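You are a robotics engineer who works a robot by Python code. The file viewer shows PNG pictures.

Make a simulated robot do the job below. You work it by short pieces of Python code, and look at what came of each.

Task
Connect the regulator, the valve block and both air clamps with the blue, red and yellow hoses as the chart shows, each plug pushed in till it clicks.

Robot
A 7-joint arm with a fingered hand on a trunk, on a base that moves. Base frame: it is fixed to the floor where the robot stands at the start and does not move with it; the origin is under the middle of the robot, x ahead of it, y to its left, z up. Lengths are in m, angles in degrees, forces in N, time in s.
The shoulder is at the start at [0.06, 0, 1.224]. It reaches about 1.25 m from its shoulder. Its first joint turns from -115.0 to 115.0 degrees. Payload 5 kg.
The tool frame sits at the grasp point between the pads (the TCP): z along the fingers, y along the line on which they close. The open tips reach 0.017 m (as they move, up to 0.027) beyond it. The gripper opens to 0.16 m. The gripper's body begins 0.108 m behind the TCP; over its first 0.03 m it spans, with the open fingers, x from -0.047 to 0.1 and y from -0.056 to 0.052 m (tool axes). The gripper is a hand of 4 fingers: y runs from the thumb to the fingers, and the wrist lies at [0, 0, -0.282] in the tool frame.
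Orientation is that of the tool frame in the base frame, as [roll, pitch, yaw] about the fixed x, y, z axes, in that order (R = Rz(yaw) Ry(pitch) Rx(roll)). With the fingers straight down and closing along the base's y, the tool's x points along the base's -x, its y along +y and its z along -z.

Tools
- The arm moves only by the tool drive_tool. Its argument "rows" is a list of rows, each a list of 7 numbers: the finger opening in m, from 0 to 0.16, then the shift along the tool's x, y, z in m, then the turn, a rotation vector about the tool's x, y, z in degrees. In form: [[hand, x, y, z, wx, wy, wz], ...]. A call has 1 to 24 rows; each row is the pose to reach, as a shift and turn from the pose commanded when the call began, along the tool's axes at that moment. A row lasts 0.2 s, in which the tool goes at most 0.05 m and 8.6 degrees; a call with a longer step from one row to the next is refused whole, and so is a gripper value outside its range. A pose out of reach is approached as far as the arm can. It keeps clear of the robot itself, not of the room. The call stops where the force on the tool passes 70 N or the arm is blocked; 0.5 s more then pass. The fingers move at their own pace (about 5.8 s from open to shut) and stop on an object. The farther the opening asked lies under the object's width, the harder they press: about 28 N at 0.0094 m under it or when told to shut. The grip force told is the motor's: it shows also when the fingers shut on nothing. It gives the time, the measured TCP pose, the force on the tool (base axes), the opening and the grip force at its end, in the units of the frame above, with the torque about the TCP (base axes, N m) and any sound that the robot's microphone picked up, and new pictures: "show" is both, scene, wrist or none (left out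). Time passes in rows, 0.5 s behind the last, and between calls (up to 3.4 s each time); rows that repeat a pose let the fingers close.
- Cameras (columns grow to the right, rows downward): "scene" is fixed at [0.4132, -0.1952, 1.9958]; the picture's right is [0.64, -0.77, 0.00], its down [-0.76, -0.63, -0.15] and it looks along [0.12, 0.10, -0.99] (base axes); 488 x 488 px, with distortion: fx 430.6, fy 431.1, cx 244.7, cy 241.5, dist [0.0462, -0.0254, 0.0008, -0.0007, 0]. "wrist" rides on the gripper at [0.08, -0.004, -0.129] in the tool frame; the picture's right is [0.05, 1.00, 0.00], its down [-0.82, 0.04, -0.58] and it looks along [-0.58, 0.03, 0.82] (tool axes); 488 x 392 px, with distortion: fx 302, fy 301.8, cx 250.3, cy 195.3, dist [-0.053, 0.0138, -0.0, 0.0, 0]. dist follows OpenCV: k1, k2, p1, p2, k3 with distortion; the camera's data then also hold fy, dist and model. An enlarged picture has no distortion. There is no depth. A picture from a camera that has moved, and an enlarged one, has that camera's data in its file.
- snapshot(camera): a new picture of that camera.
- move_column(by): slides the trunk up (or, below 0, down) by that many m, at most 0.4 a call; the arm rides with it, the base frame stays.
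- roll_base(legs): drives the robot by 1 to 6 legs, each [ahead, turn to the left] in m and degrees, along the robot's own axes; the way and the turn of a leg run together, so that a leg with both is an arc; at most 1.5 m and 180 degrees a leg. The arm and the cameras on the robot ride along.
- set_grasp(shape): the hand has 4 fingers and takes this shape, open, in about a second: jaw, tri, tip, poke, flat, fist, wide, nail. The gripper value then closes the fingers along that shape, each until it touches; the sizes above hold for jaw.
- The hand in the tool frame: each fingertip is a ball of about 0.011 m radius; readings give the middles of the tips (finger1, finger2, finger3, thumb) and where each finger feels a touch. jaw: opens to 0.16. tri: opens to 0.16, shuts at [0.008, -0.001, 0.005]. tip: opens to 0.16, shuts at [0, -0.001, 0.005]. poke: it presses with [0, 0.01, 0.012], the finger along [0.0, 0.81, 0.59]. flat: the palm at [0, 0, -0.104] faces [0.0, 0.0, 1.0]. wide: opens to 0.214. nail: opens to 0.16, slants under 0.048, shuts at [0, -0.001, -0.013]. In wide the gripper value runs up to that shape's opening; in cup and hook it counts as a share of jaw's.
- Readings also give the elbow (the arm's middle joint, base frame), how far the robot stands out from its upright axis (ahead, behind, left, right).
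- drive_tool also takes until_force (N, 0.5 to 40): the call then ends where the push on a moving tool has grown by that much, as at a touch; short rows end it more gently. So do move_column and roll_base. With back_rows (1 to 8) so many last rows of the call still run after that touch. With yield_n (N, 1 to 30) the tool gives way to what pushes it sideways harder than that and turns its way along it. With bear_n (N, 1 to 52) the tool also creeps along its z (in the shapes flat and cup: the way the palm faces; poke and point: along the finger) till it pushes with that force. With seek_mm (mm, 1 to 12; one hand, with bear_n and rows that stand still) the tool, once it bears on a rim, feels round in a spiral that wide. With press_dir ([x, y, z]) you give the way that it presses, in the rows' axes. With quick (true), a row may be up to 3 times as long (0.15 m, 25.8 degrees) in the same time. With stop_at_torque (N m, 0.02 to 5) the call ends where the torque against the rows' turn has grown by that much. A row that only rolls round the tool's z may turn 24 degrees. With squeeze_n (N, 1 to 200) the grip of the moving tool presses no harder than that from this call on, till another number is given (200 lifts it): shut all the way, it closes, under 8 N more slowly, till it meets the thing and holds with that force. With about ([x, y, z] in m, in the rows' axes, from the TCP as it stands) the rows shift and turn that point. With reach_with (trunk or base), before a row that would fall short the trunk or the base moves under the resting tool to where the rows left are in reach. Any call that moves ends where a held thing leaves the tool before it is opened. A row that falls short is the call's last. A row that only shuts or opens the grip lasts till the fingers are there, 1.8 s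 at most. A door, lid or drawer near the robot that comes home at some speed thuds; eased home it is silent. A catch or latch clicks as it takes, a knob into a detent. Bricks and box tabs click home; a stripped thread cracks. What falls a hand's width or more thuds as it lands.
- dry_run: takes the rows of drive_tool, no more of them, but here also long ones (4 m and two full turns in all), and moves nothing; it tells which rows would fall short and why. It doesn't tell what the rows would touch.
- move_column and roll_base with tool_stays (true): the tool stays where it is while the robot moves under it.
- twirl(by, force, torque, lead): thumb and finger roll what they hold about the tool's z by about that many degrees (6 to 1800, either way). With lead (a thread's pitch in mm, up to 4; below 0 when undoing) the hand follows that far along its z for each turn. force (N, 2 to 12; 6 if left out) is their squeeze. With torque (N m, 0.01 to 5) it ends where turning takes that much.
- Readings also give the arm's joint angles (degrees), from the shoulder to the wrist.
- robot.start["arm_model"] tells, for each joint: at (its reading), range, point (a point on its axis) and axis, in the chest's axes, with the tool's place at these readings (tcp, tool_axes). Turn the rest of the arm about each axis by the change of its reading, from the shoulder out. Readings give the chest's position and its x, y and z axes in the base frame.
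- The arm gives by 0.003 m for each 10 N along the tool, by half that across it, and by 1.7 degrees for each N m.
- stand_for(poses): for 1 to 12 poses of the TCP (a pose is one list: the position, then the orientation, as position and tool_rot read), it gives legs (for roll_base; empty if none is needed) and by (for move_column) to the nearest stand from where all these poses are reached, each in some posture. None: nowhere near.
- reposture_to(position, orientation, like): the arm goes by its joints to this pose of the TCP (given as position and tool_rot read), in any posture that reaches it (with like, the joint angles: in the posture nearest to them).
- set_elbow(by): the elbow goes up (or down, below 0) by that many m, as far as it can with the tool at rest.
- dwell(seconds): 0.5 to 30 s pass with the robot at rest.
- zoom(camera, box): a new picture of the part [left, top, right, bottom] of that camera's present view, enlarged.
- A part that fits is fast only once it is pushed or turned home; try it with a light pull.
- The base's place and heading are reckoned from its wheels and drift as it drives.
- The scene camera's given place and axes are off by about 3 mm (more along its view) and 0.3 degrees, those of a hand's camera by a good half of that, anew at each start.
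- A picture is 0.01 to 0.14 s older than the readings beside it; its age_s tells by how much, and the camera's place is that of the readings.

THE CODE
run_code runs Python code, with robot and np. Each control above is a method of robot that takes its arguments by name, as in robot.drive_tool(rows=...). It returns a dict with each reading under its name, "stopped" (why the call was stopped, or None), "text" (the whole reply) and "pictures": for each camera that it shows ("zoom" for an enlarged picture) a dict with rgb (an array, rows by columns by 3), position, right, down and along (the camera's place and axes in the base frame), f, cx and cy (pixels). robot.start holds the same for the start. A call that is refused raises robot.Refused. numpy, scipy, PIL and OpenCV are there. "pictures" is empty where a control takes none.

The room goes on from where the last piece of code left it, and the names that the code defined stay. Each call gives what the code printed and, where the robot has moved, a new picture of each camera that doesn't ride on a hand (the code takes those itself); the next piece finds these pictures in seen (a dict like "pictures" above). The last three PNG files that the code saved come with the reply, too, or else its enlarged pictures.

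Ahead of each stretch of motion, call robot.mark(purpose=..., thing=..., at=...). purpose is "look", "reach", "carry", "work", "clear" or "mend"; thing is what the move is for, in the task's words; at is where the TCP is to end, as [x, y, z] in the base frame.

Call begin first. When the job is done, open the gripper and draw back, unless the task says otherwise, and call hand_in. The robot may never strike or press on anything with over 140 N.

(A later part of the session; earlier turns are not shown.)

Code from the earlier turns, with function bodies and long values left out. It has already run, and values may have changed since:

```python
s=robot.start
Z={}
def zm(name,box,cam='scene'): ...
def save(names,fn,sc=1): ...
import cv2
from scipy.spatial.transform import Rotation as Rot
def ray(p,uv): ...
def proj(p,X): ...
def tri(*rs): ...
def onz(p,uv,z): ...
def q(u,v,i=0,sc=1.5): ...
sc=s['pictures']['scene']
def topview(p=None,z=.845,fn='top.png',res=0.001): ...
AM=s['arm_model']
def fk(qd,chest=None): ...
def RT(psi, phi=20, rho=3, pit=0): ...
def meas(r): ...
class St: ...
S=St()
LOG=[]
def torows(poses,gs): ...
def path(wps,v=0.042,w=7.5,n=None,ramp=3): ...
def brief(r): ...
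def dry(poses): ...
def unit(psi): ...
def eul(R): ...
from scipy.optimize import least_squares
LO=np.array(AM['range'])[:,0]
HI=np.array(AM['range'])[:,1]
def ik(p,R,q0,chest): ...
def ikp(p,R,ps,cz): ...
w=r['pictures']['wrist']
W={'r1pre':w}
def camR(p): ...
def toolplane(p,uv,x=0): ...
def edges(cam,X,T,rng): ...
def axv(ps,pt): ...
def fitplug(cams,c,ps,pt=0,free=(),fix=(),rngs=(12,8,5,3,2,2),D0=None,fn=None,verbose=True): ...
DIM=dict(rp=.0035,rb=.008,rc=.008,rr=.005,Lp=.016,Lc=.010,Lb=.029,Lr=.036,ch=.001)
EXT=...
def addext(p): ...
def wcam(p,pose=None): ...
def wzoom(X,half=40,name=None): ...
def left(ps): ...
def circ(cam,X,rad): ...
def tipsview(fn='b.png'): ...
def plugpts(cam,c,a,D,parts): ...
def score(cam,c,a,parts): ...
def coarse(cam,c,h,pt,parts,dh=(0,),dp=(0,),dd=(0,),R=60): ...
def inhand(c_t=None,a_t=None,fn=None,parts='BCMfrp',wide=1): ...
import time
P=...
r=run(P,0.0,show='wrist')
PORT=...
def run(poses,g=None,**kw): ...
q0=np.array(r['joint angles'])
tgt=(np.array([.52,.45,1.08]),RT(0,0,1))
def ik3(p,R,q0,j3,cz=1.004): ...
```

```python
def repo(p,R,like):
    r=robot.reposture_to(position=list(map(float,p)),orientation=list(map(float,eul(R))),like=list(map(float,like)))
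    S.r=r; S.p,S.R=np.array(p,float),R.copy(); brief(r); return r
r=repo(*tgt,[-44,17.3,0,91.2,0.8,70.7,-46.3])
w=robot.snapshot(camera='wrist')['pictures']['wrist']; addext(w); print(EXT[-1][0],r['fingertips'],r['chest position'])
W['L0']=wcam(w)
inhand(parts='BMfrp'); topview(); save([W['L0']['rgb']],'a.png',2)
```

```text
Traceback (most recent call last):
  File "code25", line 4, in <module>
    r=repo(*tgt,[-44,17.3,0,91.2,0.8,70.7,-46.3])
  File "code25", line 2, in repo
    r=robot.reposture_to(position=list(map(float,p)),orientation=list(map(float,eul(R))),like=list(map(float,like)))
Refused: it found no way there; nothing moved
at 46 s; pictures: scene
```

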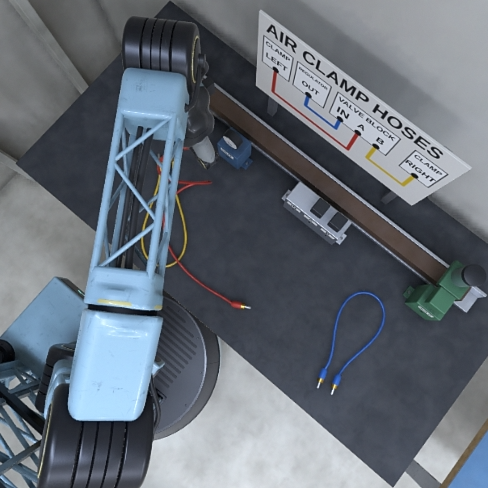

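```python
zm('body',[0,250,238,488]); 
im=cv2.resize(sc['rgb'][250:488,0:238],(488,488),interpolation=cv2.INTER_CUBIC)
save(['body',im],'a.png',1.5)
def dq(poses):
    t=robot.dry_run(rows=torows(poses,[S.g]*len(poses)))['text'].split('\n')[0]
    return len(poses),t[:24]+(' ...'+t[t.find('('):] if '(' in t else '')
for wp in ([(.62,.09,1.22)],[(.68,.09,1.22)],[(.59,.09,1.1)],[(.59,.09,1.0)],[(.59,.09,1.3)],[(.66,.1,1.22),(.66,.3,1.2),(.52,.45,1.08)],[(.61,.1,1.08),(.6,.3,1.05),(.52,.45,1.02)],[(.62,.1,1.02),(.6,.3,1.0),(.52,.45,1.0)],[(.62,.1,.96),(.6,.3,.96),(.52,.45,.96)]):
    print(wp,dq(path([(np.array(x),RT(-13,0,1)) for x in wp])))
for p in ([.52,.45,1.08],[.59,.2,1.2],[.59,.2,1.05],[.67,.34,.885],[.58,.22,.84]): print(p,robot.stand_for(poses=[p+eul(RT(0,0,1))])['text'].replace('\n',' '))
```

```text
[(0.62, 0.09, 1.22)] (3, "would fall short: row 1, ...(row 1: the arm would meet the robot's body; short by 0.005 m and 0.0 degrees; another posture of the arm reaches the last pose; with reach_with the robot looks for a place from which the rows are in reach)")
[(0.68, 0.09, 1.22)] (5, "would fall short: row 1, ...(row 1: the arm would meet the robot's body; short by 0.007 m and 0.0 degrees; another posture of the arm reaches the last pose; with reach_with the robot looks for a place from which the rows are in reach)")
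[(0.59, 0.09, 1.1)] (6, "would fall short: row 4, ...(row 4: the arm would meet the robot's body; short by 0.021 m and 0.0 degrees; another posture of the arm reaches the last pose; with reach_with the robot looks for a place from which the rows are in reach)")
[(0.59, 0.09, 1.0)] (9, "would fall short: row 4, ...(row 4: the arm would meet the robot's body; short by 0.012 m and 0.0 degrees; another posture of the arm reaches the last pose; with reach_with the robot looks for a place from which the rows are in reach)")
[(0.59, 0.09, 1.3)] (5, "would fall short: row 2, ...(row 2: the arm would meet the robot's body; short by 0.009 m and 0.0 degrees; another posture of the arm reaches the last pose; with reach_with the robot looks for a place from which the rows are in reach)")
[(0.66, 0.1, 1.22), (0.66, 0.3, 1.2), (0.52, 0.45, 1.08)] (16, "would fall short: row 1, ...(row 1: the arm would meet the robot's body; short by 0.007 m and 0.0 degrees; another posture of the arm reaches the last pose; with reach_with the robot looks for a place from which the rows are in reach)")
[(0.61, 0.1, 1.08), (0.6, 0.3, 1.05), (0.52, 0.45, 1.02)] (16, "would fall short: row 2, ...(row 2: the arm would meet the robot's body; short by 0.019 m and 0.0 degrees; another posture of the arm reaches the last pose; with reach_with the robot looks for a place from which the rows are in reach)")
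[(0.62, 0.1, 1.02), (0.6, 0.3, 1.0), (0.52, 0.45, 1.0)] (17, "would fall short: row 2, ...(row 2: the arm would meet the robot's body; short by 0.021 m and 0.0 degrees; another posture of the arm reaches the last pose; with reach_with the robot looks for a place from which the rows are in reach)")
[(0.62, 0.1, 0.96), (0.6, 0.3, 0.96), (0.52, 0.45, 0.96)] (19, "would fall short: row 2, ...(row 2: the arm would meet the robot's body; short by 0.009 m and 0.0 degrees; another posture of the arm reaches the last pose; with reach_with the robot looks for a place from which the rows are in reach)")
[0.52, 0.45, 1.08] legs: [] by: 0.0
[0.59, 0.2, 1.2] legs: [] by: 0.0
[0.59, 0.2, 1.05] legs: [] by: 0.0
[0.67, 0.34, 0.885] legs: [] by: 0.0
[0.58, 0.22, 0.84] legs: [] by: 0.0
at 46 s; pictures: scene, a.png
```

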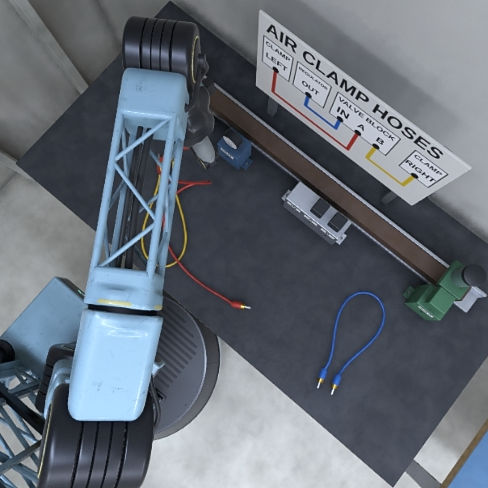

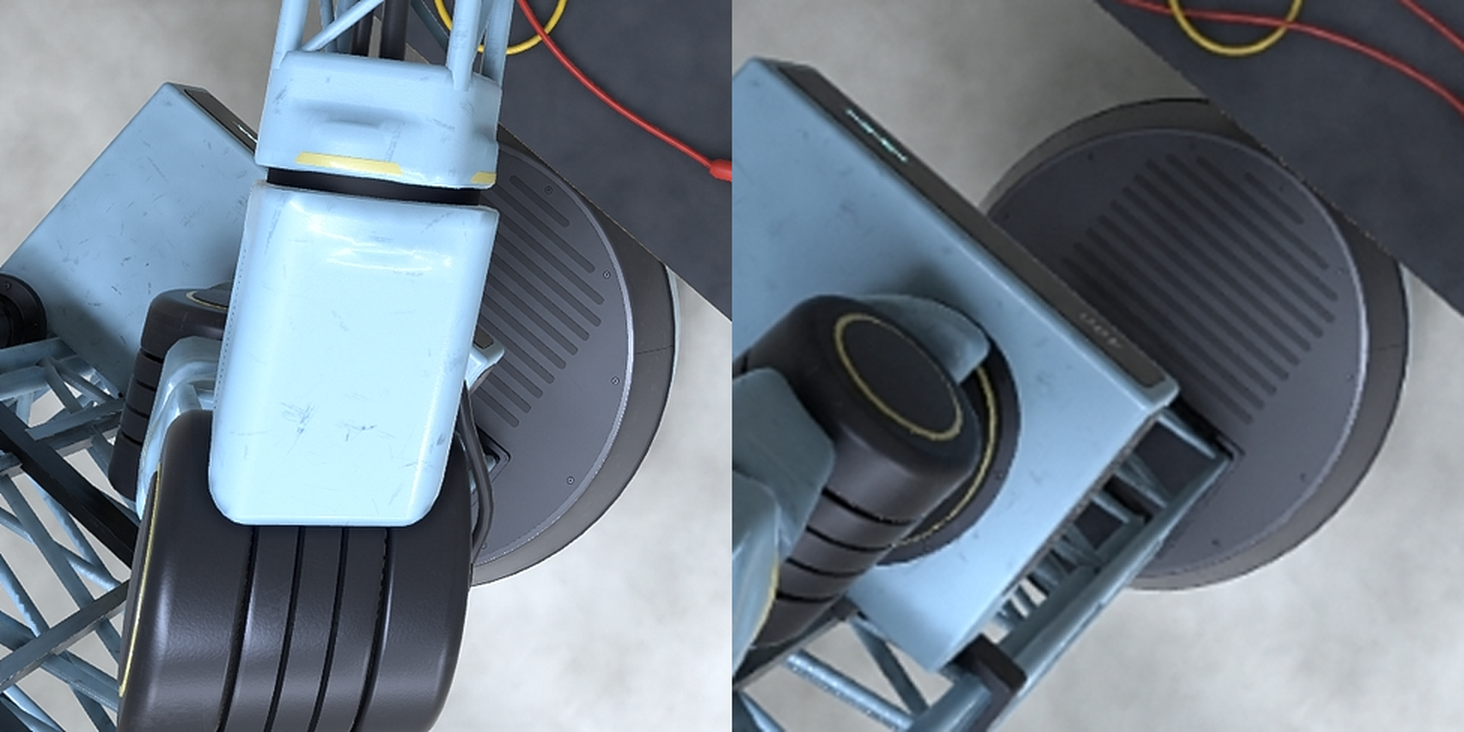

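```python
def elbow(qd,chest=(0,0,1.004)):
    R=np.eye(3);t=np.zeros(3)
    for a,p,q0_,q1_ in list(zip(AM['axis'],AM['point'],AM['at'],qd))[:3]:
        a=np.array(a)/np.linalg.norm(a);p=np.array(p);Ri=Rot.from_rotvec(a*np.radians(q1_-q0_)).as_matrix()
        t=t+R@(p-Ri@p);R=R@Ri
    return R@np.array(AM['point'][3])+t+chest
for l in LOG: print(l[2]['position'],l[2]['elbow'],l[2]['joint angles'])
for T in (tgt,(np.array([.67,.34,.885]),RT(0,0,1)),(np.array([.58,.22,.84]),RT(45,0,1))):
  print(T[0])
  for j3 in (0,30,60,75,90,105):
    q1=ik3(*T,np.array([-44+j3*.7,10+j3/3,j3,105,0,65,-46.]),j3); print(q1.round(1),elbow(q1))
```

```text
[0.493, -0.1512, 0.9044] [0.1241, -0.09, 1.4921] [76.8, 10.4, 72.3, 137.3, -47.2, 39.0, 16.7]
[0.4962, -0.1526, 0.862] [0.1643, -0.136, 1.4743] [65.7, 17.1, 62.6, 138.6, -59.3, 39.3, 29.9]
[0.4926, -0.1535, 0.8615] [0.1599, -0.1302, 1.4768] [66.3, 16.5, 62.8, 139.1, -59.0, 38.7, 29.6]
[0.4925, -0.1551, 0.8922] [0.1241, -0.224, 1.4481] [84.2, 26.2, 76.2, 129.6, -34.8, 49.2, 0.2]
[0.4916, -0.1544, 0.8771] [0.1362, -0.2269, 1.444] [81.9, 27.0, 73.5, 130.2, -36.4, 47.7, 1.6]
[0.4912, -0.1536, 0.8398] [0.1563, -0.2451, 1.4308] [77.5, 29.5, 68.1, 132.0, -41.0, 43.2, 5.6]
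[0.4938, -0.1537, 0.841] [0.153, -0.2458, 1.4313] [78.3, 29.3, 68.6, 132.4, -41.0, 42.0, 5.4]
[0.4995, -0.4804, 0.9487] [0.0794, -0.3419, 1.3695] [93.6, 40.5, 67.2, 99.5, -40.0, 67.2, -25.2]
[0.5503, -0.2392, 0.9577] [0.1142, -0.299, 1.4028] [87.5, 36.3, 81.3, 114.4, -39.2, 64.6, -34.2]
[0.5899, 0.0866, 1.2186] [0.1918, -0.1524, 1.4638] [61.6, 23.6, 93.8, 91.8, -22.8, 89.2, -43.7]
[0.52 0.45 1.08]
[-44.   17.3   0.   91.2   0.8  70.7 -46.3] [0.1967 0.1322 1.4677]
[-20.8  19.3  30.   91.2  -9.4  71.3 -37.7] [0.2398 0.0916 1.4628]
[ -1.   27.3  60.   91.2 -23.7  74.7 -25.8] [0.3072 0.0417 1.438 ]
[  5.6  35.5  75.   91.2 -34.4  79.4 -17.2] [0.3615 0.0127 1.4041]
[  8.   47.8  90.   91.2 -47.7  88.2  -7.1] [ 0.4322 -0.0085  1.3395]
[  5.6  63.1 105.   91.2 -62.  101.8   2.5] [ 0.502  -0.001   1.2403]
[0.67  0.34  0.885]
[-28.7  31.8  -0.   94.6   1.1  53.1 -61.9] [0.3231 0.1445 1.4054]
[ -7.4  35.   30.   94.6 -19.4  55.2 -46.1] [0.3717 0.0627 1.3914]
[ 10.2  46.7  60.   94.5 -43.4  64.5 -28.7] [ 0.4388 -0.0302  1.3307]
[ 15.8  57.3  75.   94.5 -57.   74.  -20.2] [ 0.4816 -0.0758  1.2641]
[ 17.8  71.2  90.   94.5 -71.   87.6 -13.5] [ 0.5232 -0.1035  1.1647]
[ 15.8  86.4 105.   94.5 -84.9 103.6 -10.1] [ 0.5501 -0.0952  1.0469]
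[0.58 0.22 0.84]
[ -22.4   23.2    0.   116.6    1.4   40.6 -113.7] [0.2788 0.0905 1.4458]
[  2.3  26.   30.  116.6 -17.6  42.2 -96.6] [0.3135 0.0116 1.4362]
[ 24.   37.7  60.  116.5 -41.5  50.9 -75.8] [ 0.3695 -0.0968  1.3861]
[ 31.5  50.3  75.  116.5 -55.9  61.9 -64.2] [ 0.4152 -0.1686  1.3146]
[ 34.4  69.2  90.  116.5 -70.4  80.3 -54.5] [ 0.4696 -0.2278  1.1812]
[ 31.5  90.9 105.  116.5 -83.2 103.1 -49.2] [ 0.5075 -0.2253  1.0076]
at 46 s; pictures: none, as the robot has not moved
```

```python
for like in ([5.6,35.5,75,91.2,-34.4,79.4,-17.2],[8,47.8,90,91.2,-47.7,88.2,-7.1]):
    try:
        r=repo(*tgt,like); break
    except robot.Refused as e: print(like,e)
else: raise SystemExit
w=robot.snapshot(camera='wrist')['pictures']['wrist']; addext(w); print(EXT[-1][0],r['fingertips'],r['chest position'])
W['L0']=wcam(w)
inhand(parts='BMfrp'); topview(); save([W['L0']['rgb']],'a.png',2)
```

```text
[5.6, 35.5, 75, 91.2, -34.4, 79.4, -17.2] it found no way there; nothing moved
[8, 47.8, 90, 91.2, -47.7, 88.2, -7.1] it found no way there; nothing moved
Traceback (most recent call last):
  File "code28", line 5, in <module>
    else: raise SystemExit
          ^^^^^^^^^^^^^^^^
SystemExit
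at 46 s; pictures: scene
```

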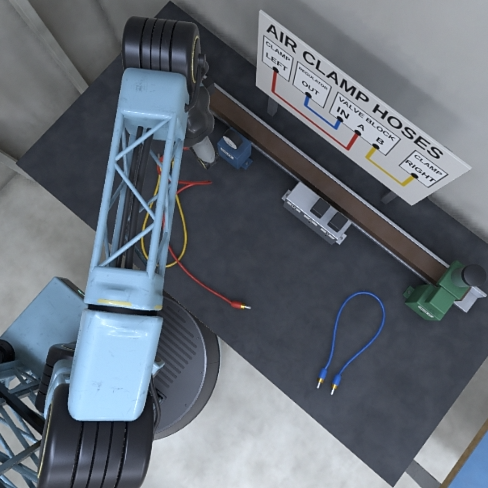

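```python
import re
def first_bad(poses):
    t=robot.dry_run(rows=torows(poses,[S.g]*len(poses)))['text'].split('\n')[0]
    m=re.search(r'row (\d+)',t)
    return (None,'') if t.startswith('every') else (int(m.group(1))-1,t[t.find('('):][:110])
R13=RT(-13,0,1)
for x in (.45,.55,.65):
  for z in (1.2,1.1,1.0,.9):
    ps=[(np.array([.58,.02,1.2]),R13),(np.array([x,-.05,z]),R13)]+[(np.array([x,y,z]),R13) for y in np.arange(0,.46,.03)]
    i,t=first_bad(ps); print(x,z,None if i is None else ps[i][0],t)
```

```text
0.45 1.2 None 
0.45 1.1 None 
0.45 1.0 [0.45 0.27 1.  ] (row 12: the arm would meet the robot's body; short by 0.006 m and 0.0 degrees; another posture of the arm rea
0.45 0.9 [0.45 0.15 0.9 ] (row 8: the arm would meet the robot's body; short by 0.032 m and 0.0 degrees; another posture of the arm reac
0.55 1.2 [0.55 0.18 1.2 ] (row 9: the arm would meet the robot's body; short by 0.019 m and 0.0 degrees; another posture of the arm reac
0.55 1.1 [0.55 0.15 1.1 ] (row 8: the arm would meet the robot's body; short by 0.01 m and 0.0 degrees; another posture of the arm reach
0.55 1.0 [0.55 0.12 1.  ] (row 7: the arm would meet the robot's body; short by 0.03 m and 0.0 degrees; another posture of the arm reach
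0.55 0.9 [0.55 0.03 0.9 ] (row 4: the arm would meet the robot's body; short by 0.008 m and 0.0 degrees; another posture of the arm reac
0.65 1.2 [0.65 0.   1.2 ] (row 3: the arm would meet the robot's body; short by 0.033 m and 0.0 degrees; another posture of the arm reac
0.65 1.1 [0.65 0.   1.1 ] (row 3: the arm would meet the robot's body; short by 0.024 m and 0.0 degrees; another posture of the arm reac
0.65 1.0 [0.65 0.   1.  ] (row 3: the arm would meet the robot's body; short by 0.048 m and 0.0 degrees; another posture of the arm reac
0.65 0.9 [ 0.65 -0.05  0.9 ] (row 2: the arm would meet the robot's body; short by 0.076 m and 0.0 degrees; another posture of the arm reac
at 46 s; pictures: scene
```

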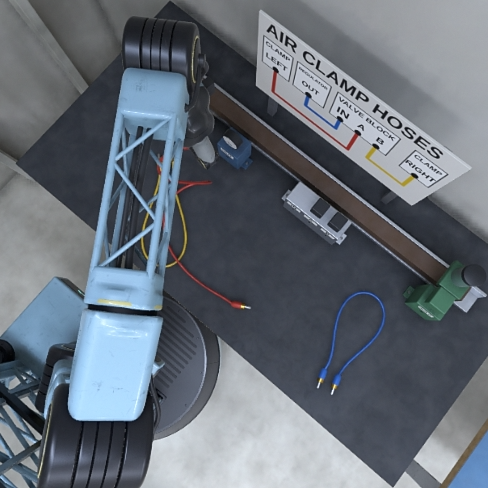

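```python
def PZ(x,y,z,ps=0,ph=0,ro=1): return (np.array([x,y,z],float),RT(ps,ph,ro))
def test(ps,tag=''):
    i,t=first_bad(ps); print(tag,'ok' if i is None else (i,ps[i][0],t))
tail=[PZ(.56,.38,.95),PZ(.62,.34,.885),PZ(.675,.34,.885)]
for x in (.52,.50,.48,.46,.44):
    P=path([PZ(x+.02,.12,1.21,-12),PZ(x,.28,1.17,-6),PZ(.50,.45,1.08)],v=.044); test(P+tail,x)
head=[PZ(.47,.1,1.21,-12),PZ(.45,.28,1.17,-6),PZ(.5,.45,1.08)]+tail+[PZ(.62,.34,.95)]
test(head+[PZ(.53,.1,.97,-30),PZ(.41,-.17,.9,-64),PZ(.41,-.17,.84,-64),PZ(.5,-.18,.9,-30),PZ(.62,-.18,.885),PZ(.675,-.18,.885,0,0,25)],'direct')
test(head+[PZ(.47,.15,1.05,-30),PZ(.41,-.17,.95,-64),PZ(.41,-.17,.84,-64),PZ(.5,-.18,.9,-30),PZ(.62,-.18,.885),PZ(.675,-.18,.885,0,0,25)],'near')
```

```text
0.52 (5, array([0.5235, 0.2435, 1.181 ]), "(row 6: the arm would meet the robot's body; short by 0.032 m and 1.0 degrees; another posture of the arm reac")
0.5 (7, array([0.5   , 0.3165, 1.156 ]), "(row 8: the arm would meet the robot's body; short by 0.022 m and 1.0 degrees; another posture of the arm reac")
0.48 (8, array([0.4811, 0.3246, 1.1524]), "(row 9: the arm would meet the robot's body; short by 0.01 m and 0.0 degrees; another posture of the arm reach")
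0.46 (9, array([0.469 , 0.3604, 1.1352]), "(row 10: the arm would meet the robot's body; short by 0.019 m and 1.0 degrees; another posture of the arm rea")
0.44 (10, array([0.4568, 0.3682, 1.1313]), "(row 11: the arm would meet the robot's body; short by 0.009 m and 0.0 degrees; another posture of the arm rea")
direct (2, array([0.5 , 0.45, 1.08]), "(row 3: the arm would meet the robot's body; short by 0.121 m and 4.0 degrees; another posture of the arm reac")
near (2, array([0.5 , 0.45, 1.08]), "(row 3: the arm would meet the robot's body; short by 0.121 m and 4.0 degrees; another posture of the arm reac")
at 46 s; pictures: scene
```

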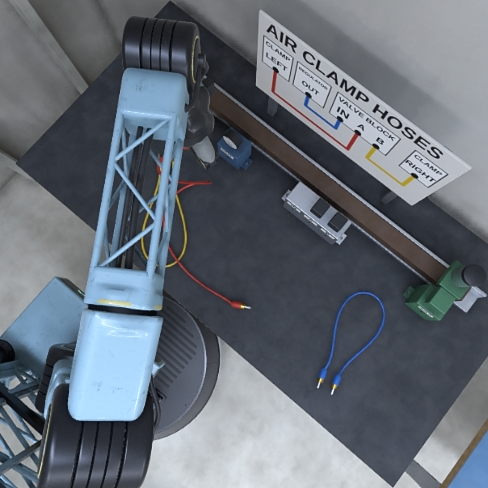

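```python
t0=time.time()
for j2 in (20,35,50):
    out=[]
    for j1 in (-60,-40,-20,0,20,40,60,80):
        p,R=fk([j1,j2,0,20,0,20,0],[0,0,1.004])
        rr=robot.stand_for(poses=[list(map(float,p))+list(map(float,eul(R)))])
        out.append((j1,rr.get('legs'),rr.get('by')))
    print(j2,out,time.time()-t0)
```

```text
20 [(-60, [], 0.3), (-40, [], 0.3), (-20, [], 0.3), (0, [], 0.3), (20, [], 0.3), (40, [], 0.3), (60, [], 0.3), (80, [], 0.3)] 2.606383800506592
35 [(-60, [], 0.3), (-40, [], 0.3), (-20, [], 0.3), (0, [[0.075, 0.0]], 0.2), (20, [], 0.3), (40, [], 0.3), (60, [], 0.3), (80, [[0.0, -90.0], [0.075, 0.0], [0.0, 90.0]], 0.2)] 4.981026887893677
50 [(-60, [[0.0, 63.4], [0.1677, 0.0], [0.0, -63.4]], 0.1), (-40, [[0.0, 26.6], [0.1677, 0.0], [0.0, -26.6]], 0.1), (-20, [[0.0, 26.6], [0.1677, 0.0], [0.0, -26.6]], 0.1), (0, [[0.15, 0.0]], 0.2), (20, [[0.0, -26.6], [0.1677, 0.0], [0.0, 26.6]], 0.1), (40, [[0.0, -26.6], [0.1677, 0.0], [0.0, 26.6]], 0.1), (60, [[0.0, -63.4], [0.1677, 0.0], [0.0, 63.4]], 0.1), (80, [[0.0, -63.4], [0.1677, 0.0], [0.0, 63.4]], 0.1)] 8.182490348815918
at 46 s; pictures: scene
```

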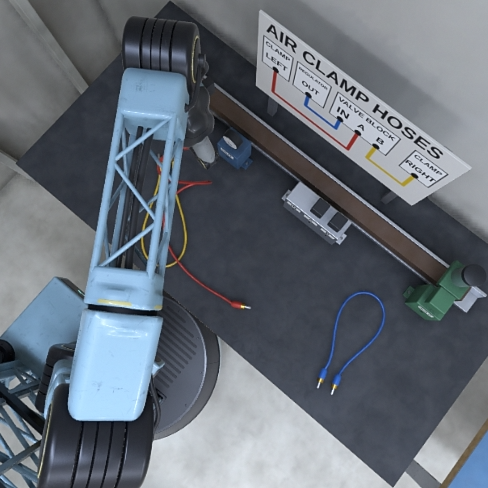

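```python
def pol(al,rad,z,ps=None): return PZ(.06+rad*np.cos(np.radians(al)),rad*np.sin(np.radians(al)),z,al*.5 if ps is None else ps)
for al in (-50,-40,-30,-20,-10,0,10,20,30,40,50,60,75,90,105):
    ps=[PZ(.55,.03,1.2,-13)]+[pol(a,.38,1.2) for a in np.linspace(0,al,5)]+[pol(al,rad,1.0) for rad in np.arange(.42,.86,.03)]
    i,t=first_bad(ps); print(al,None if i is None else (i,round(np.hypot(ps[i][0][0]-.06,ps[i][0][1]),2)),t[:70])
```

```text
-50 (4, np.float64(0.38)) (row 5: the arm would meet the robot's body; short by 0.017 m and 1.0 
-40 (5, np.float64(0.38)) (row 6: the arm would meet the robot's body; short by 0.033 m and 2.0 
-30 (20, np.float64(0.84)) (row 21: the arm would meet the robot's body; short by 0.024 m and 0.0
-20 (17, np.float64(0.75)) (row 18: the arm would meet the robot's body; short by 0.014 m and 0.0
-10 (14, np.float64(0.66)) (row 15: the arm would meet the robot's body; short by 0.014 m and 0.0
0 (11, np.float64(0.57)) (row 12: the arm would meet the robot's body; short by 0.007 m and 0.0
10 (9, np.float64(0.51)) (row 10: the arm would meet the robot's body; short by 0.014 m and 0.0
20 (8, np.float64(0.48)) (row 9: the arm would meet the robot's body; short by 0.019 m and 0.0 
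30 (12, np.float64(0.6)) (row 13: joint 1, 2 at its end (1 is at the shoulder); short by 0.02 m
40 (13, np.float64(0.63)) (row 14: joint 1, 2, 3 at its end (1 is at the shoulder); short by 0.0
50 (9, np.float64(0.51)) (row 10: the arm would meet the robot's body; short by 0.028 m and 0.0
60 (8, np.float64(0.48)) (row 9: the arm would meet the robot's body; short by 0.015 m and 0.0 
75 (5, np.float64(0.38)) (row 6: the arm would meet the robot's body; short by 0.015 m and 1.0 
90 (5, np.float64(0.38)) (row 6: the arm would meet the robot's body; short by 0.119 m and 10.0
105 (4, np.float64(0.38)) (row 5: the arm would meet the robot's body; short by 0.045 m and 3.0
at 46 s; pictures: scene
```

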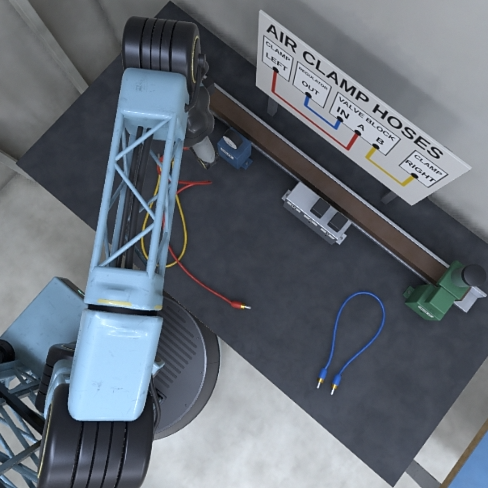

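```python
P=path([PZ(.585,.22,1.19,-8),PZ(.52,.45,1.08)],v=.04)
r=robot.drive_tool(rows=torows(P,[0.]*len(P)),reach_with='trunk'); print(r['text']); S.r=r
```

```text
time_s: 52.2
position: [0.5169, 0.4468, 1.0788]
tool_rot: [178.8, 0.1, -179.7]
wrist_force: [-0.2, -0.6, -0.1]
ft_torque: [0.0, -0.02, 0.0]
opening: 0.0065
grasp_force: 5.2
shape: nail
fingertips: [[0.0307, 0.095, 0.0047], [-0.0001, 0.0127, -0.0108], [-0.0297, 0.0951, 0.0053], [0.0001, -0.0189, -0.0145]]
touch: [-, [-0.0005, 0.005, -0.0017], -, [0.0006, -0.01, -0.0018]]
joint angles: [2.0, 40.7, 65.7, 103.1, -41.0, 63.3, -12.5]
elbow: [0.3986, 0.0311, 1.534]
joints allow a turn about the tool's z of: [270.0, -180.0]
moved under the tool (ahead, left, up): [0.0, 0.0, 0.16]
trunk travel left (down, up): [-0.518, 0.472]
robot x, y, heading: [0.0011, 0.0003, 0.2]
stands out: [0.569, 0.31, 0.555, 0.35]
chest position: [0.0, -0.0001, 1.164]
chest axes: [[1.0, 0.0, 0.0], [0.0, 1.0, -0.0001], [0.0, 0.0001, 1.0]]
at 52 s; pictures: scene
```

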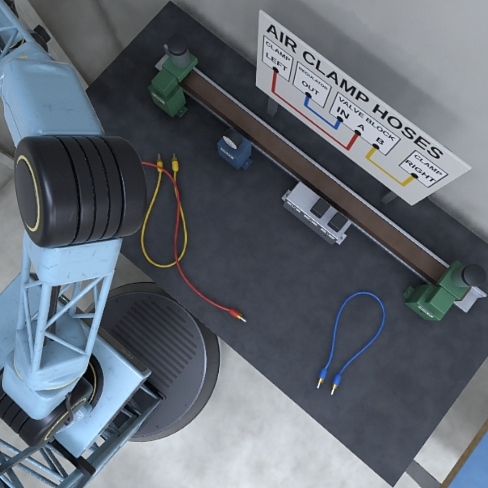

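```python
print(np.mean([e[0] for e in EXT],0),np.std([e[0] for e in EXT],0)); CR=Rot.from_matrix([e[1] for e in EXT]).mean().as_matrix(); CP=np.array([.0802,-.004,-.1286])
def est(r=None,w=None):
    r=r or S.r; w=w or robot.snapshot(camera='wrist')['pictures']['wrist']
    a,b=meas(r),fk(r['joint angles'],r['chest position']); Rc=camR(w)@CR.T
    R=Rot.from_matrix([a[1],b[1],Rc]).mean().as_matrix(); pc=w['position']-R@CP
    return (a[0]+1.5*b[0]+pc)/3.5,R
S.p,S.R=est(); print(S.p,Rot.from_matrix(S.R@RT(0,0,1).T).as_rotvec(degrees=True))
W['L0']=wcam(robot.snapshot(camera='wrist')['pictures']['wrist'])
inhand(parts='BMfrp'); topview(); zm('y',[120,130,220,230]); save([W['L0']['rgb'],'y'],'a.png',1.5)
```

```text
[ 0.0803 -0.004  -0.1281] [0.0005 0.0009 0.001 ]
[0.5167 0.4466 1.0789] [ 0.1102 -0.0295  0.3651]
collar [0.5372 0.443  1.0755] head 0.59 pitch 0.10 medres 0.23 {}
   in tool: collar [-0.0205 -0.0038  0.0033] axis [-1.      0.004  -0.0012] ahead 20.5 off [-0.0227 -0.8087 15.9536]
at 53 s; pictures: top.png, a.png
```

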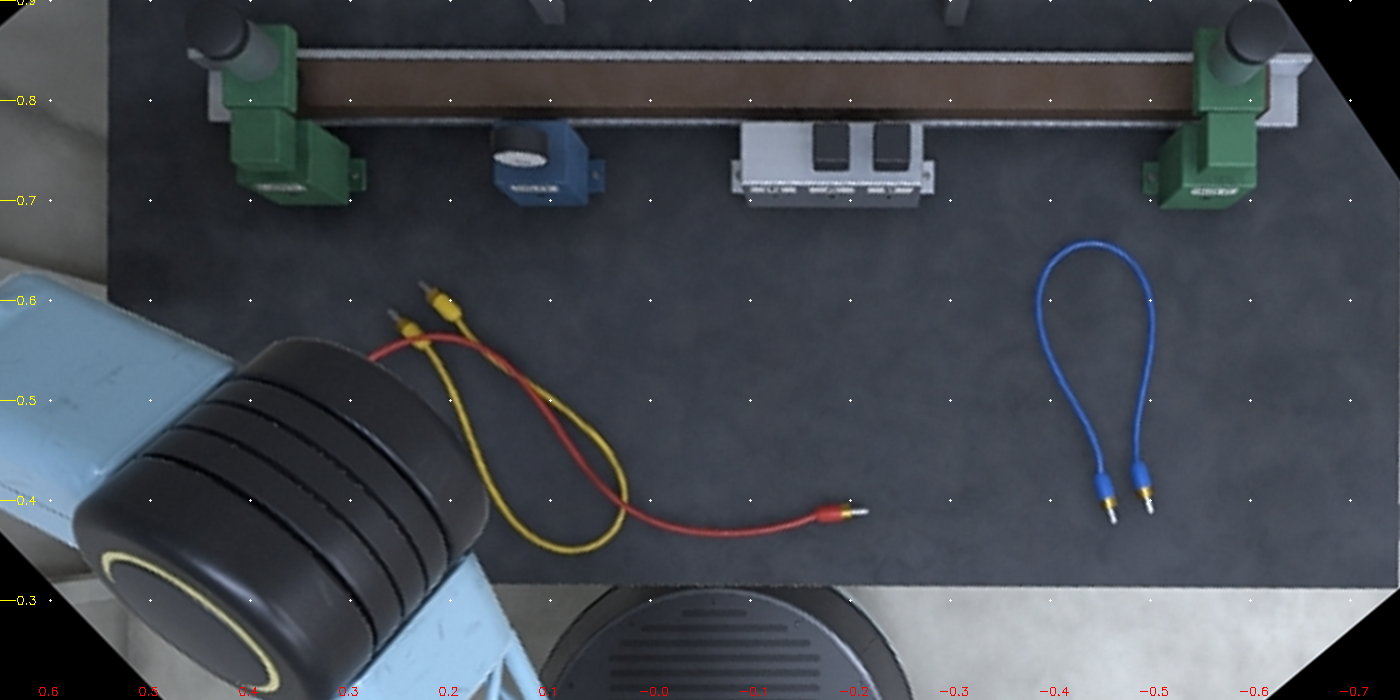

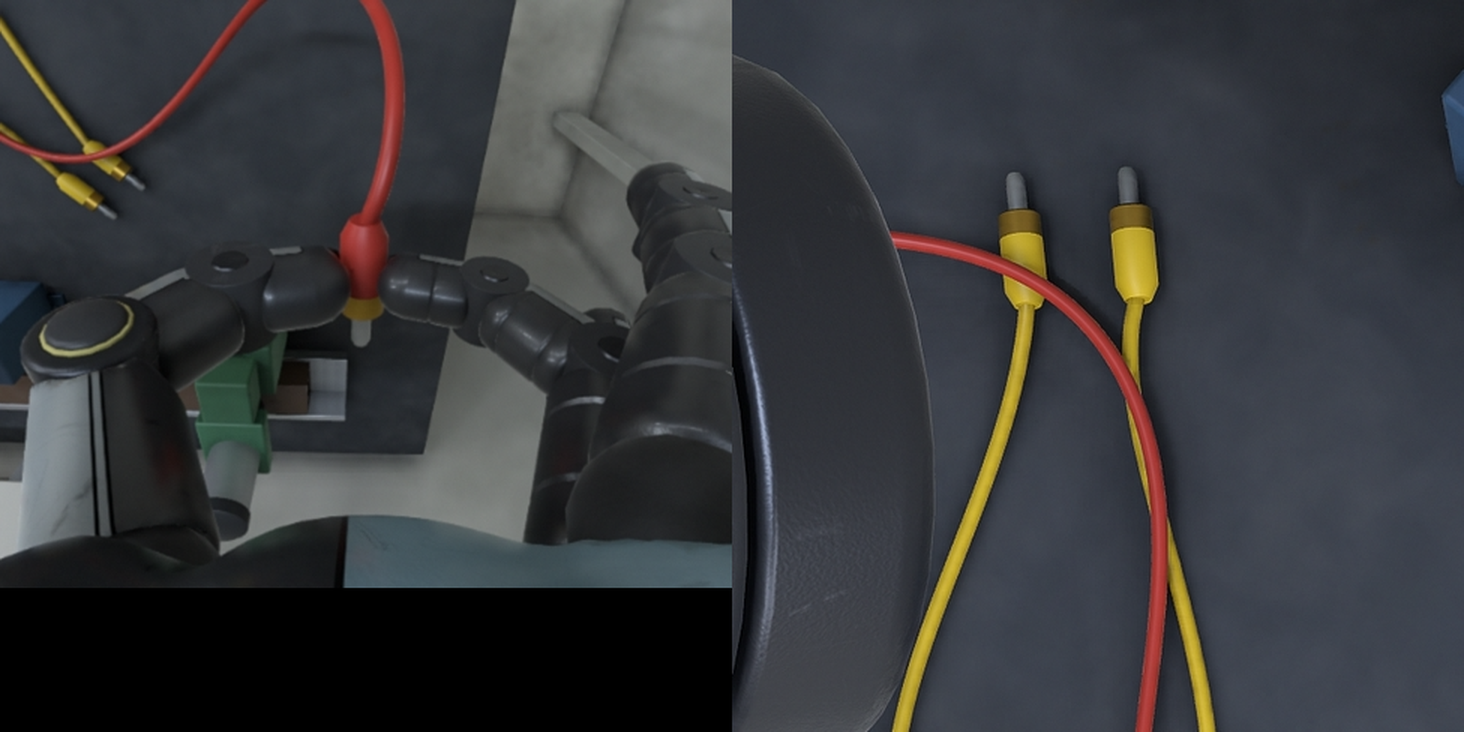

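```python
print('cyl cap',tri(ray(s['pictures']['wrist'],q(1034,503,1)),ray(Z['right'],q(1353,207,1))))
hp_,hR=LOG[1][0],RT(-75.4)
for uv in((440,368),(502,398),(418,418),(478,448),(540,425),(515,470)):
    o_,d_=ray(Z['h'],q(*uv,0,1.8));o_=hR.T@(o_-hp_);d_=hR.T@d_
    print([ (o_+d_*(z-o_[2])/d_[2]).round(3) for z in(-.11,-.14)])
def aim(port,gap,ro=1,ps=0,pit=0,ph=0):
    # tool pose that puts the held plug on the port's axis, the pin's tip 'gap' short of the face
    R=RT(ps,ph,ro); a=axv(ps,pit); b=R@S.at
    R=Rot.from_rotvec(np.cross(b,a)/max(np.linalg.norm(np.cross(b,a)),1e-9)*np.arccos(np.clip(a@b,-1,1))).as_matrix()@R
    return port-a*(gap+DIM['Lp'])-R@S.ct,R
HEAD=-0.25
PORT['LEFT']=np.array([.697,.337,.8795])
T=aim(PORT['LEFT'],.02,ps=HEAD); print(T[0])
P=path([(np.array([.55,.40,.93]),T[1]),T],v=.028,ramp=4)
r=run(P,0.0,show='wrist'); W['L1']=wcam(r['pictures']['wrist']); print(est(r,r['pictures']['wrist'])[0]-S.p)
inhand(parts='BMfrp'); wzoom(PORT['LEFT']+[0,0,.008],55,'L1'); save([W['L1']['rgb'],'L1'],'a.png',1.5); topview()
```

```text
cyl cap (array([ 0.8008, -0.5443,  1.0157]), array([0.0029, 0.0029]))
[array([-0.031,  0.007, -0.11 ]), array([-0.043,  0.006, -0.14 ])]
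[array([-0.049,  0.007, -0.11 ]), array([-0.06 ,  0.005, -0.14 ])]
[array([-0.031, -0.006, -0.11 ]), array([-0.043, -0.007, -0.14 ])]
[array([-0.049, -0.007, -0.11 ]), array([-0.06 , -0.008, -0.14 ])]
[array([-0.061,  0.004, -0.11 ]), array([-0.072,  0.003, -0.14 ])]
[array([-0.06 , -0.008, -0.11 ]), array([-0.071, -0.009, -0.14 ])]
[0.6395 0.3411 0.8829]
t 56.4 stopped None | pos [0.6401 0.3419 0.8825] err mm [ 0.6066  0.7986 -0.3714] rot err [0.   0.03 0.08] | F [-0.7, 0.0, -0.8] T [0.0, 0.0, 0.01] open 0.0065 grip 5.9
   joints [6.2, 55.2, 52.2, 102.0, -54.4, 51.5, -18.6] tips [-0.0001, 0.0127, -0.0108] [0.0001, -0.0189, -0.0145] fk err [1.2199 0.075  0.1954]
    {'touch': [None, [0.0001, 0.0054, -0.0022], None, [0.0002, -0.0106, -0.002]], "joints allow a turn about the tool's z of": [280.0, -160.0]}
[0.001  0.0003 0.0003]
collar [0.66   0.3371 0.8794] head -0.31 pitch -0.30 medres 0.03 {}
   in tool: collar [-0.0206 -0.0038  0.0034] axis [-1.      0.0029  0.0039] ahead 20.6 off [ 0.0604 -0.8059 15.9619]
at 56 s; pictures: scene, a.png, top.png
```

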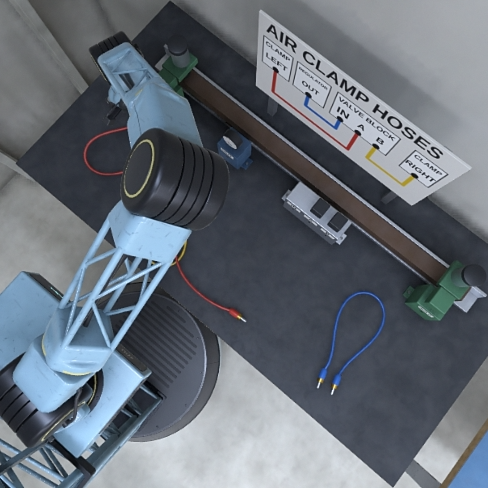

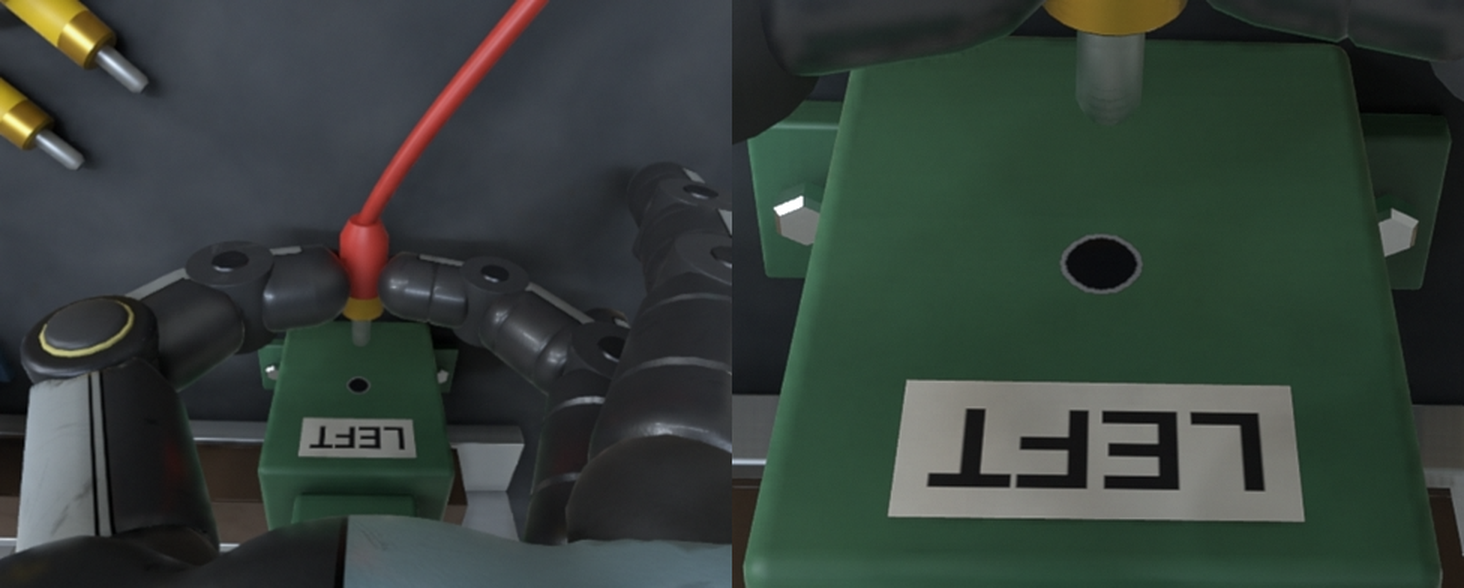

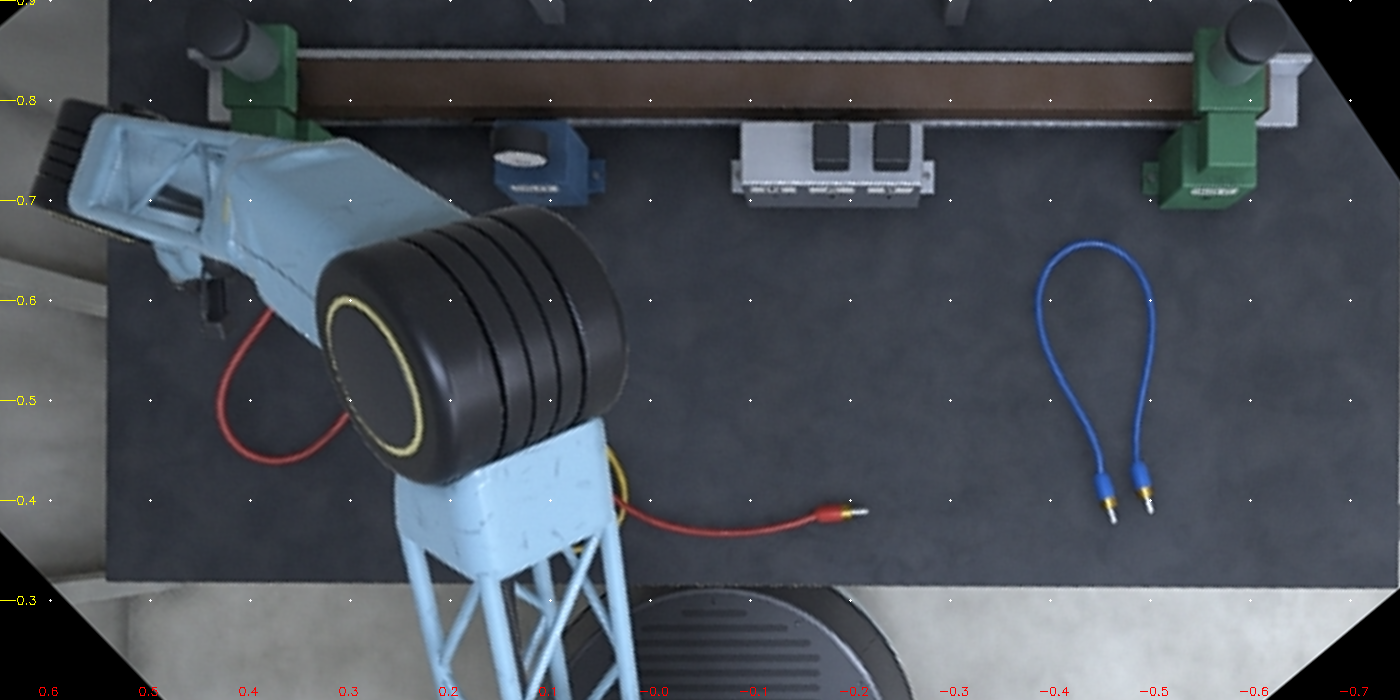

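```python
def facepts(c,ps,L,ring=True):
    l=left(ps);u=np.array([0,0,1.]);X=[];T=[]
    w_,h_,dz,ri=L
    for sg in(1,-1):
        for t in np.linspace(-.4,.4,10): X.append(c+l*sg*w_/2+u*(dz+t*h_));T.append(u)
        for t in np.linspace(-.45,.45,14): X.append(c+l*t*w_+u*(dz+sg*h_/2));T.append(l)
    if ring:
        for th in np.linspace(0,2*np.pi,30,endpoint=False): X.append(c+ri*(np.cos(th)*l+np.sin(th)*u));T.append(-np.sin(th)*l+np.cos(th)*u)
    return np.array(X),np.array(T)
def fitface(cam,c,ps,L,fix,rngs=(6,4,2,1.5,1.5),fn=None,ring=True):
    x0=np.r_[np.array(c)*1e3,ps,np.array(L)*1e3];x=x0.copy()
    g_=lambda x:facepts(x[:3]/1e3,x[3],x[4:]/1e3,ring)
    for rng in rngs:
        e,n,g=edges(cam,*g_(x),rng)
        o=least_squares(lambda x:np.r_[((proj(cam,g_(x)[0])-e)*n).sum(1),(x-x0)*.003,[(x[i]-x0[i])*300 for i in fix]],x,loss='soft_l1',f_scale=.5);x=o.x
    print('face',x[:3].round(2),'head %.2f'%x[3],x[4:].round(2),'res %.2f'%np.median(abs(o.fun)))
    if fn:
        im=cv2.resize(cam['rgb'],None,fx=2,fy=2,interpolation=cv2.INTER_CUBIC)
        for u in proj(cam,g_(x)[0]): cv2.circle(im,tuple(int(round(v*2+.5)) for v in u),1,(255,0,0),-1)
        save([im],fn)
    return x[:3]/1e3,x[3],x[4:]/1e3
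def onx(p,uv,x): o,d=ray(p,uv); return o+d*(x-o[0])/d[0]
cam=Z['L1']; c=onx(cam,q(1101,263,1),.697); cs=[onx(cam,q(*u,1),.697)-c for u in((906,380),(1289,386),(1304,522),(889,516))]; print(c,np.array(cs))
L=[cs[1][1]-cs[0][1],cs[2][2]-cs[1][2],(cs[2][2]+cs[1][2])/2,.0045]
c,ps,L=fitface(cam,c,0,L,fix=(0,),rngs=(3,2,1.5),fn='a.png')
print('tri',tri(ray(cam,q(1101,263,1)),ray(Z['left'],q(274,526))))
cs_=onz(Z['left'],q(274,526),.882); fitface(Z['left'],cs_,HEAD,L,fix=(2,6,7),rngs=(2,1.5,1.5),ring=False)
cs_=onz(Z['right'],q(912,512,1),.882); fitface(Z['right'],cs_,HEAD,L,fix=(2,6,7),rngs=(2,1.5,1.5),ring=False)
cs_=onz(Z['wright'],q(382,214),.882); fitface(Z['wright'],cs_,HEAD,L,fix=(2,),rngs=(2,1.5,1.5))
cs_=onz(Z['wvalve'],q(1033,220,1),.882); fitface(Z['wvalve'],cs_,HEAD,L,fix=(2,),rngs=(6,4,2,1.5,1.5))
cs_=onz(Z['reg'],q(1028,428,1),.882); fitface(Z['reg'],cs_,HEAD,L,fix=(2,6,7),rngs=(6,4,2,1.5),ring=False)
print('bottom edge',onx(cam,q(1250,41,1),.697)-c)
```

```text
[0.697  0.3368 0.8824] [[ 0.     -0.0206  0.0173]
 [ 0.      0.0205  0.0173]
 [ 0.      0.0206  0.034 ]
 [ 0.     -0.0204  0.0339]]
face [697.   336.82 882.43] head -0.06 [41.15 16.7  25.57  3.99] res 0.03
tri (array([0.6958, 0.3369, 0.8837]), array([0.0001, 0.0001]))
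face [696.65 338.15 882.  ] head -0.16 [42.11 17.43 25.57  3.99] res 0.00
face [ 692.65 -544.85  882.  ] head -0.27 [42.3  17.44 25.57  3.99] res 0.00
face [ 692.08 -541.36  882.  ] head -0.21 [41.96 17.18 26.01  3.86] res 0.02
face [ 692.94 -237.88  882.  ] head -0.28 [41.94 17.16 25.98  3.81] res 0.00
face [695.53  97.55 882.  ] head -0.23 [42.31 17.68 25.57  3.99] res 0.02
bottom edge [ 0.      0.02   -0.0416]
at 56 s; pictures: a.png
```

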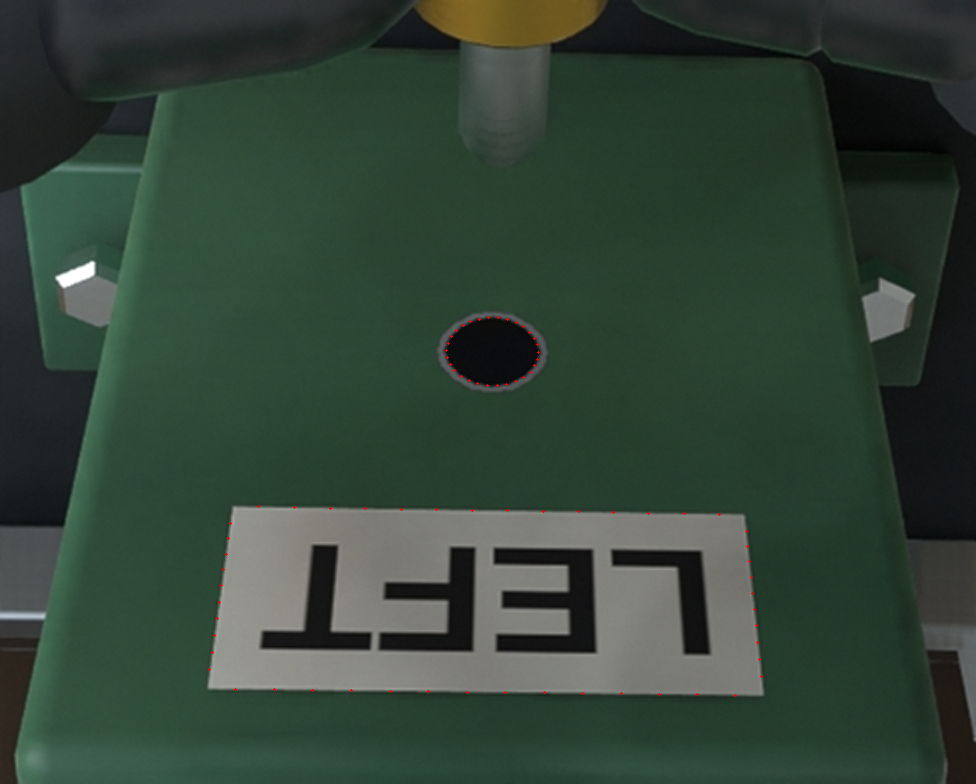

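```python
LAB=[.042,.017,.026,.004]
c,ps,_=fitface(Z['L1'],cam['position']+(c-cam['position'])*1.02,0,LAB,fix=(4,),rngs=(3,2,1.5))
PORT['LEFT']=c
robot.mark(purpose='work',thing='push the red plug into the LEFT clamp',at=list(map(float,aim(c,-.017,ps=-.15)[0])))
P=[aim(c,g,ps=-.15) for g in(.017,.013,.009,.005,.002,0,-.0015,-.003,-.0045,-.006)]
r=run(P,0.0,until_force=3,show='wrist')
inhand(parts='BMfr',fn='a.png')
```

```text
face [699.8  336.85 879.8 ] head -0.07 [42.   17.04 26.09  4.07] res 0.02
t 58.8 stopped None | pos [0.668  0.3408 0.8844] err mm [-0.2619  0.024   1.2202] rot err [-0.2  -0.28  0.32] | F [-1.7, -0.8, -0.6] T [-0.01, 0.01, 0.0] open 0.0065 grip 6.3
   joints [5.8, 56.3, 51.6, 98.3, -54.2, 52.8, -21.4] tips [-0.0001, 0.0127, -0.0108] [0.0001, -0.0189, -0.0145] fk err [ 1.0734 -0.3203  1.2653]
    {'touch': [None, [0.0018, 0.0052, -0.0021], None, [-0.0032, -0.0092, -0.002]], "joints allow a turn about the tool's z of": [280.0, -160.0]}
collar [0.6887 0.3367 0.8794] head -0.42 pitch -1.05 medres 0.01 {}
   in tool: collar [-0.0205 -0.004   0.0038] axis [-0.9998 -0.0021  0.0222] ahead 20.8 off [ 0.3558 -0.8652 15.9768]
at 59 s; pictures: scene, a.png
```

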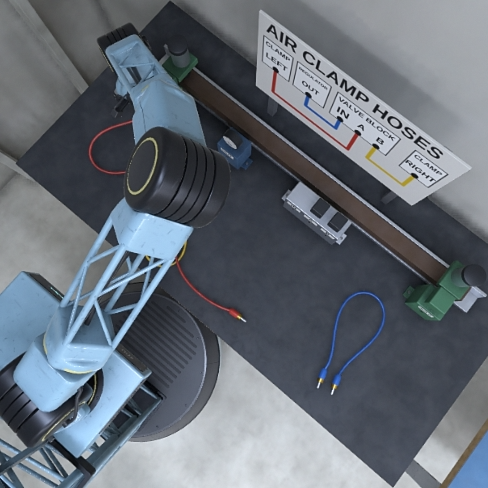

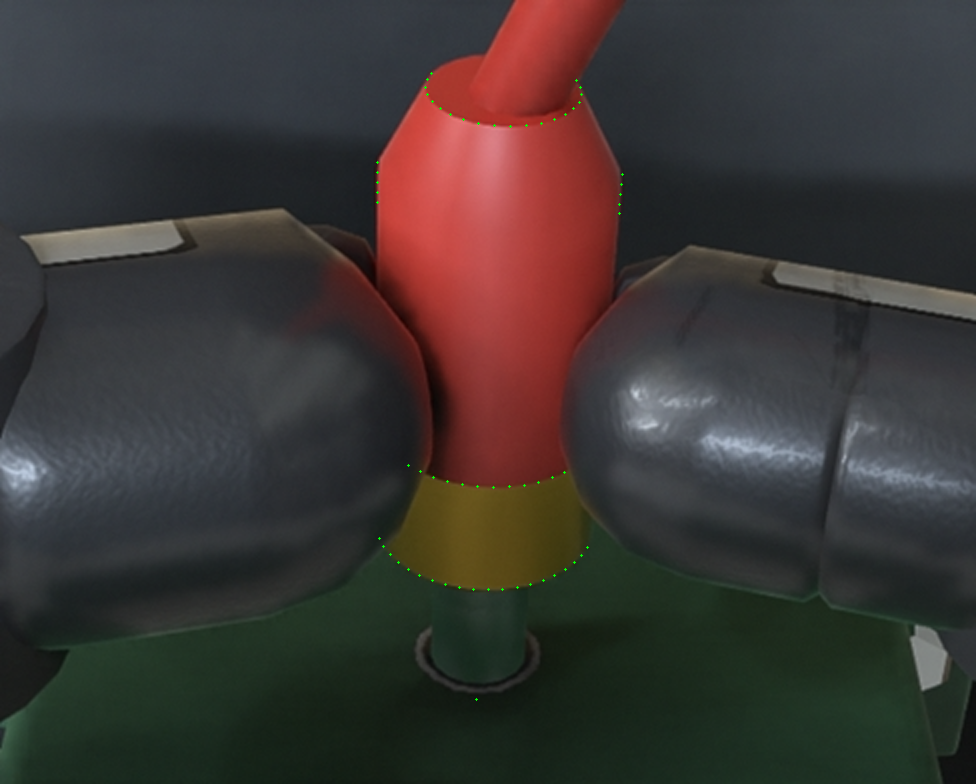

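```python
a=unit(-.15); p0=S.p.copy()
P=[(p0+a*d+[0,0,-.0004],S.R) for d in(.001,.0025,.004,.0055,.007,.008,.009,.010,.011,.012,.013,.014)]
r=run(P,0.0,squeeze_n=13,until_force=18,show='wrist'); print(r['text'])
inhand(parts='BMfr',fn='a.png')
```

```text
t 61.7 stopped None | pos [0.6812 0.341  0.8827] err mm [-1.0619  0.2606 -0.0798] rot err [-0.1  -0.28  0.32] | F [-4.8, -0.6, 0.5] T [0.0, 0.0, -0.04] open 0.0053 grip 12.8
   joints [5.6, 57.1, 51.4, 96.4, -53.8, 53.5, -22.9] tips [0.0005, 0.0125, -0.0111] [-0.0002, -0.019, -0.0128] fk err [-1.0354  0.0646  0.6039]
    {'touch': [None, [0.0007, 0.0047, -0.0014], None, [-0.0025, -0.0099, -0.0009]], "joints allow a turn about the tool's z of": [280.0, -160.0]}
time_s: 61.7
position: [0.6812, 0.341, 0.8827]
tool_rot: [179.1, 0.5, 180.0]
wrist_force: [-4.8, -0.6, 0.5]
ft_torque: [0.0, 0.0, -0.04]
opening: 0.0053
grasp_force: 12.8
shape: nail
fingertips: [[0.0302, 0.0947, 0.0038], [0.0005, 0.0125, -0.0111], [-0.0301, 0.0953, 0.0038], [-0.0002, -0.019, -0.0128]]
touch: [-, [0.0007, 0.0047, -0.0014], -, [-0.0025, -0.0099, -0.0009]]
joint angles: [5.6, 57.1, 51.4, 96.4, -53.8, 53.5, -22.9]
elbow: [0.4945, -0.0117, 1.4128]
joints allow a turn about the tool's z of: [280.0, -160.0]
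trunk travel left (down, up): [-0.518, 0.472]
robot x, y, heading: [0.0011, 0.0003, 0.2]
stands out: [0.739, 0.31, 0.449, 0.35]
chest position: [-0.0001, -0.0001, 1.1635]
chest axes: [[1.0, 0.0, 0.0001], [0.0, 1.0, -0.0001], [-0.0001, 0.0001, 1.0]]
collar [0.697  0.3367 0.8788] head -0.24 pitch 0.58 medres 0.04 {}
   in tool: collar [-0.0147 -0.0041  0.0039] axis [-1.      0.0014 -0.0062] ahead 14.7 off [-0.0997 -0.8312 15.9669]
at 62 s; pictures: scene, a.png
```

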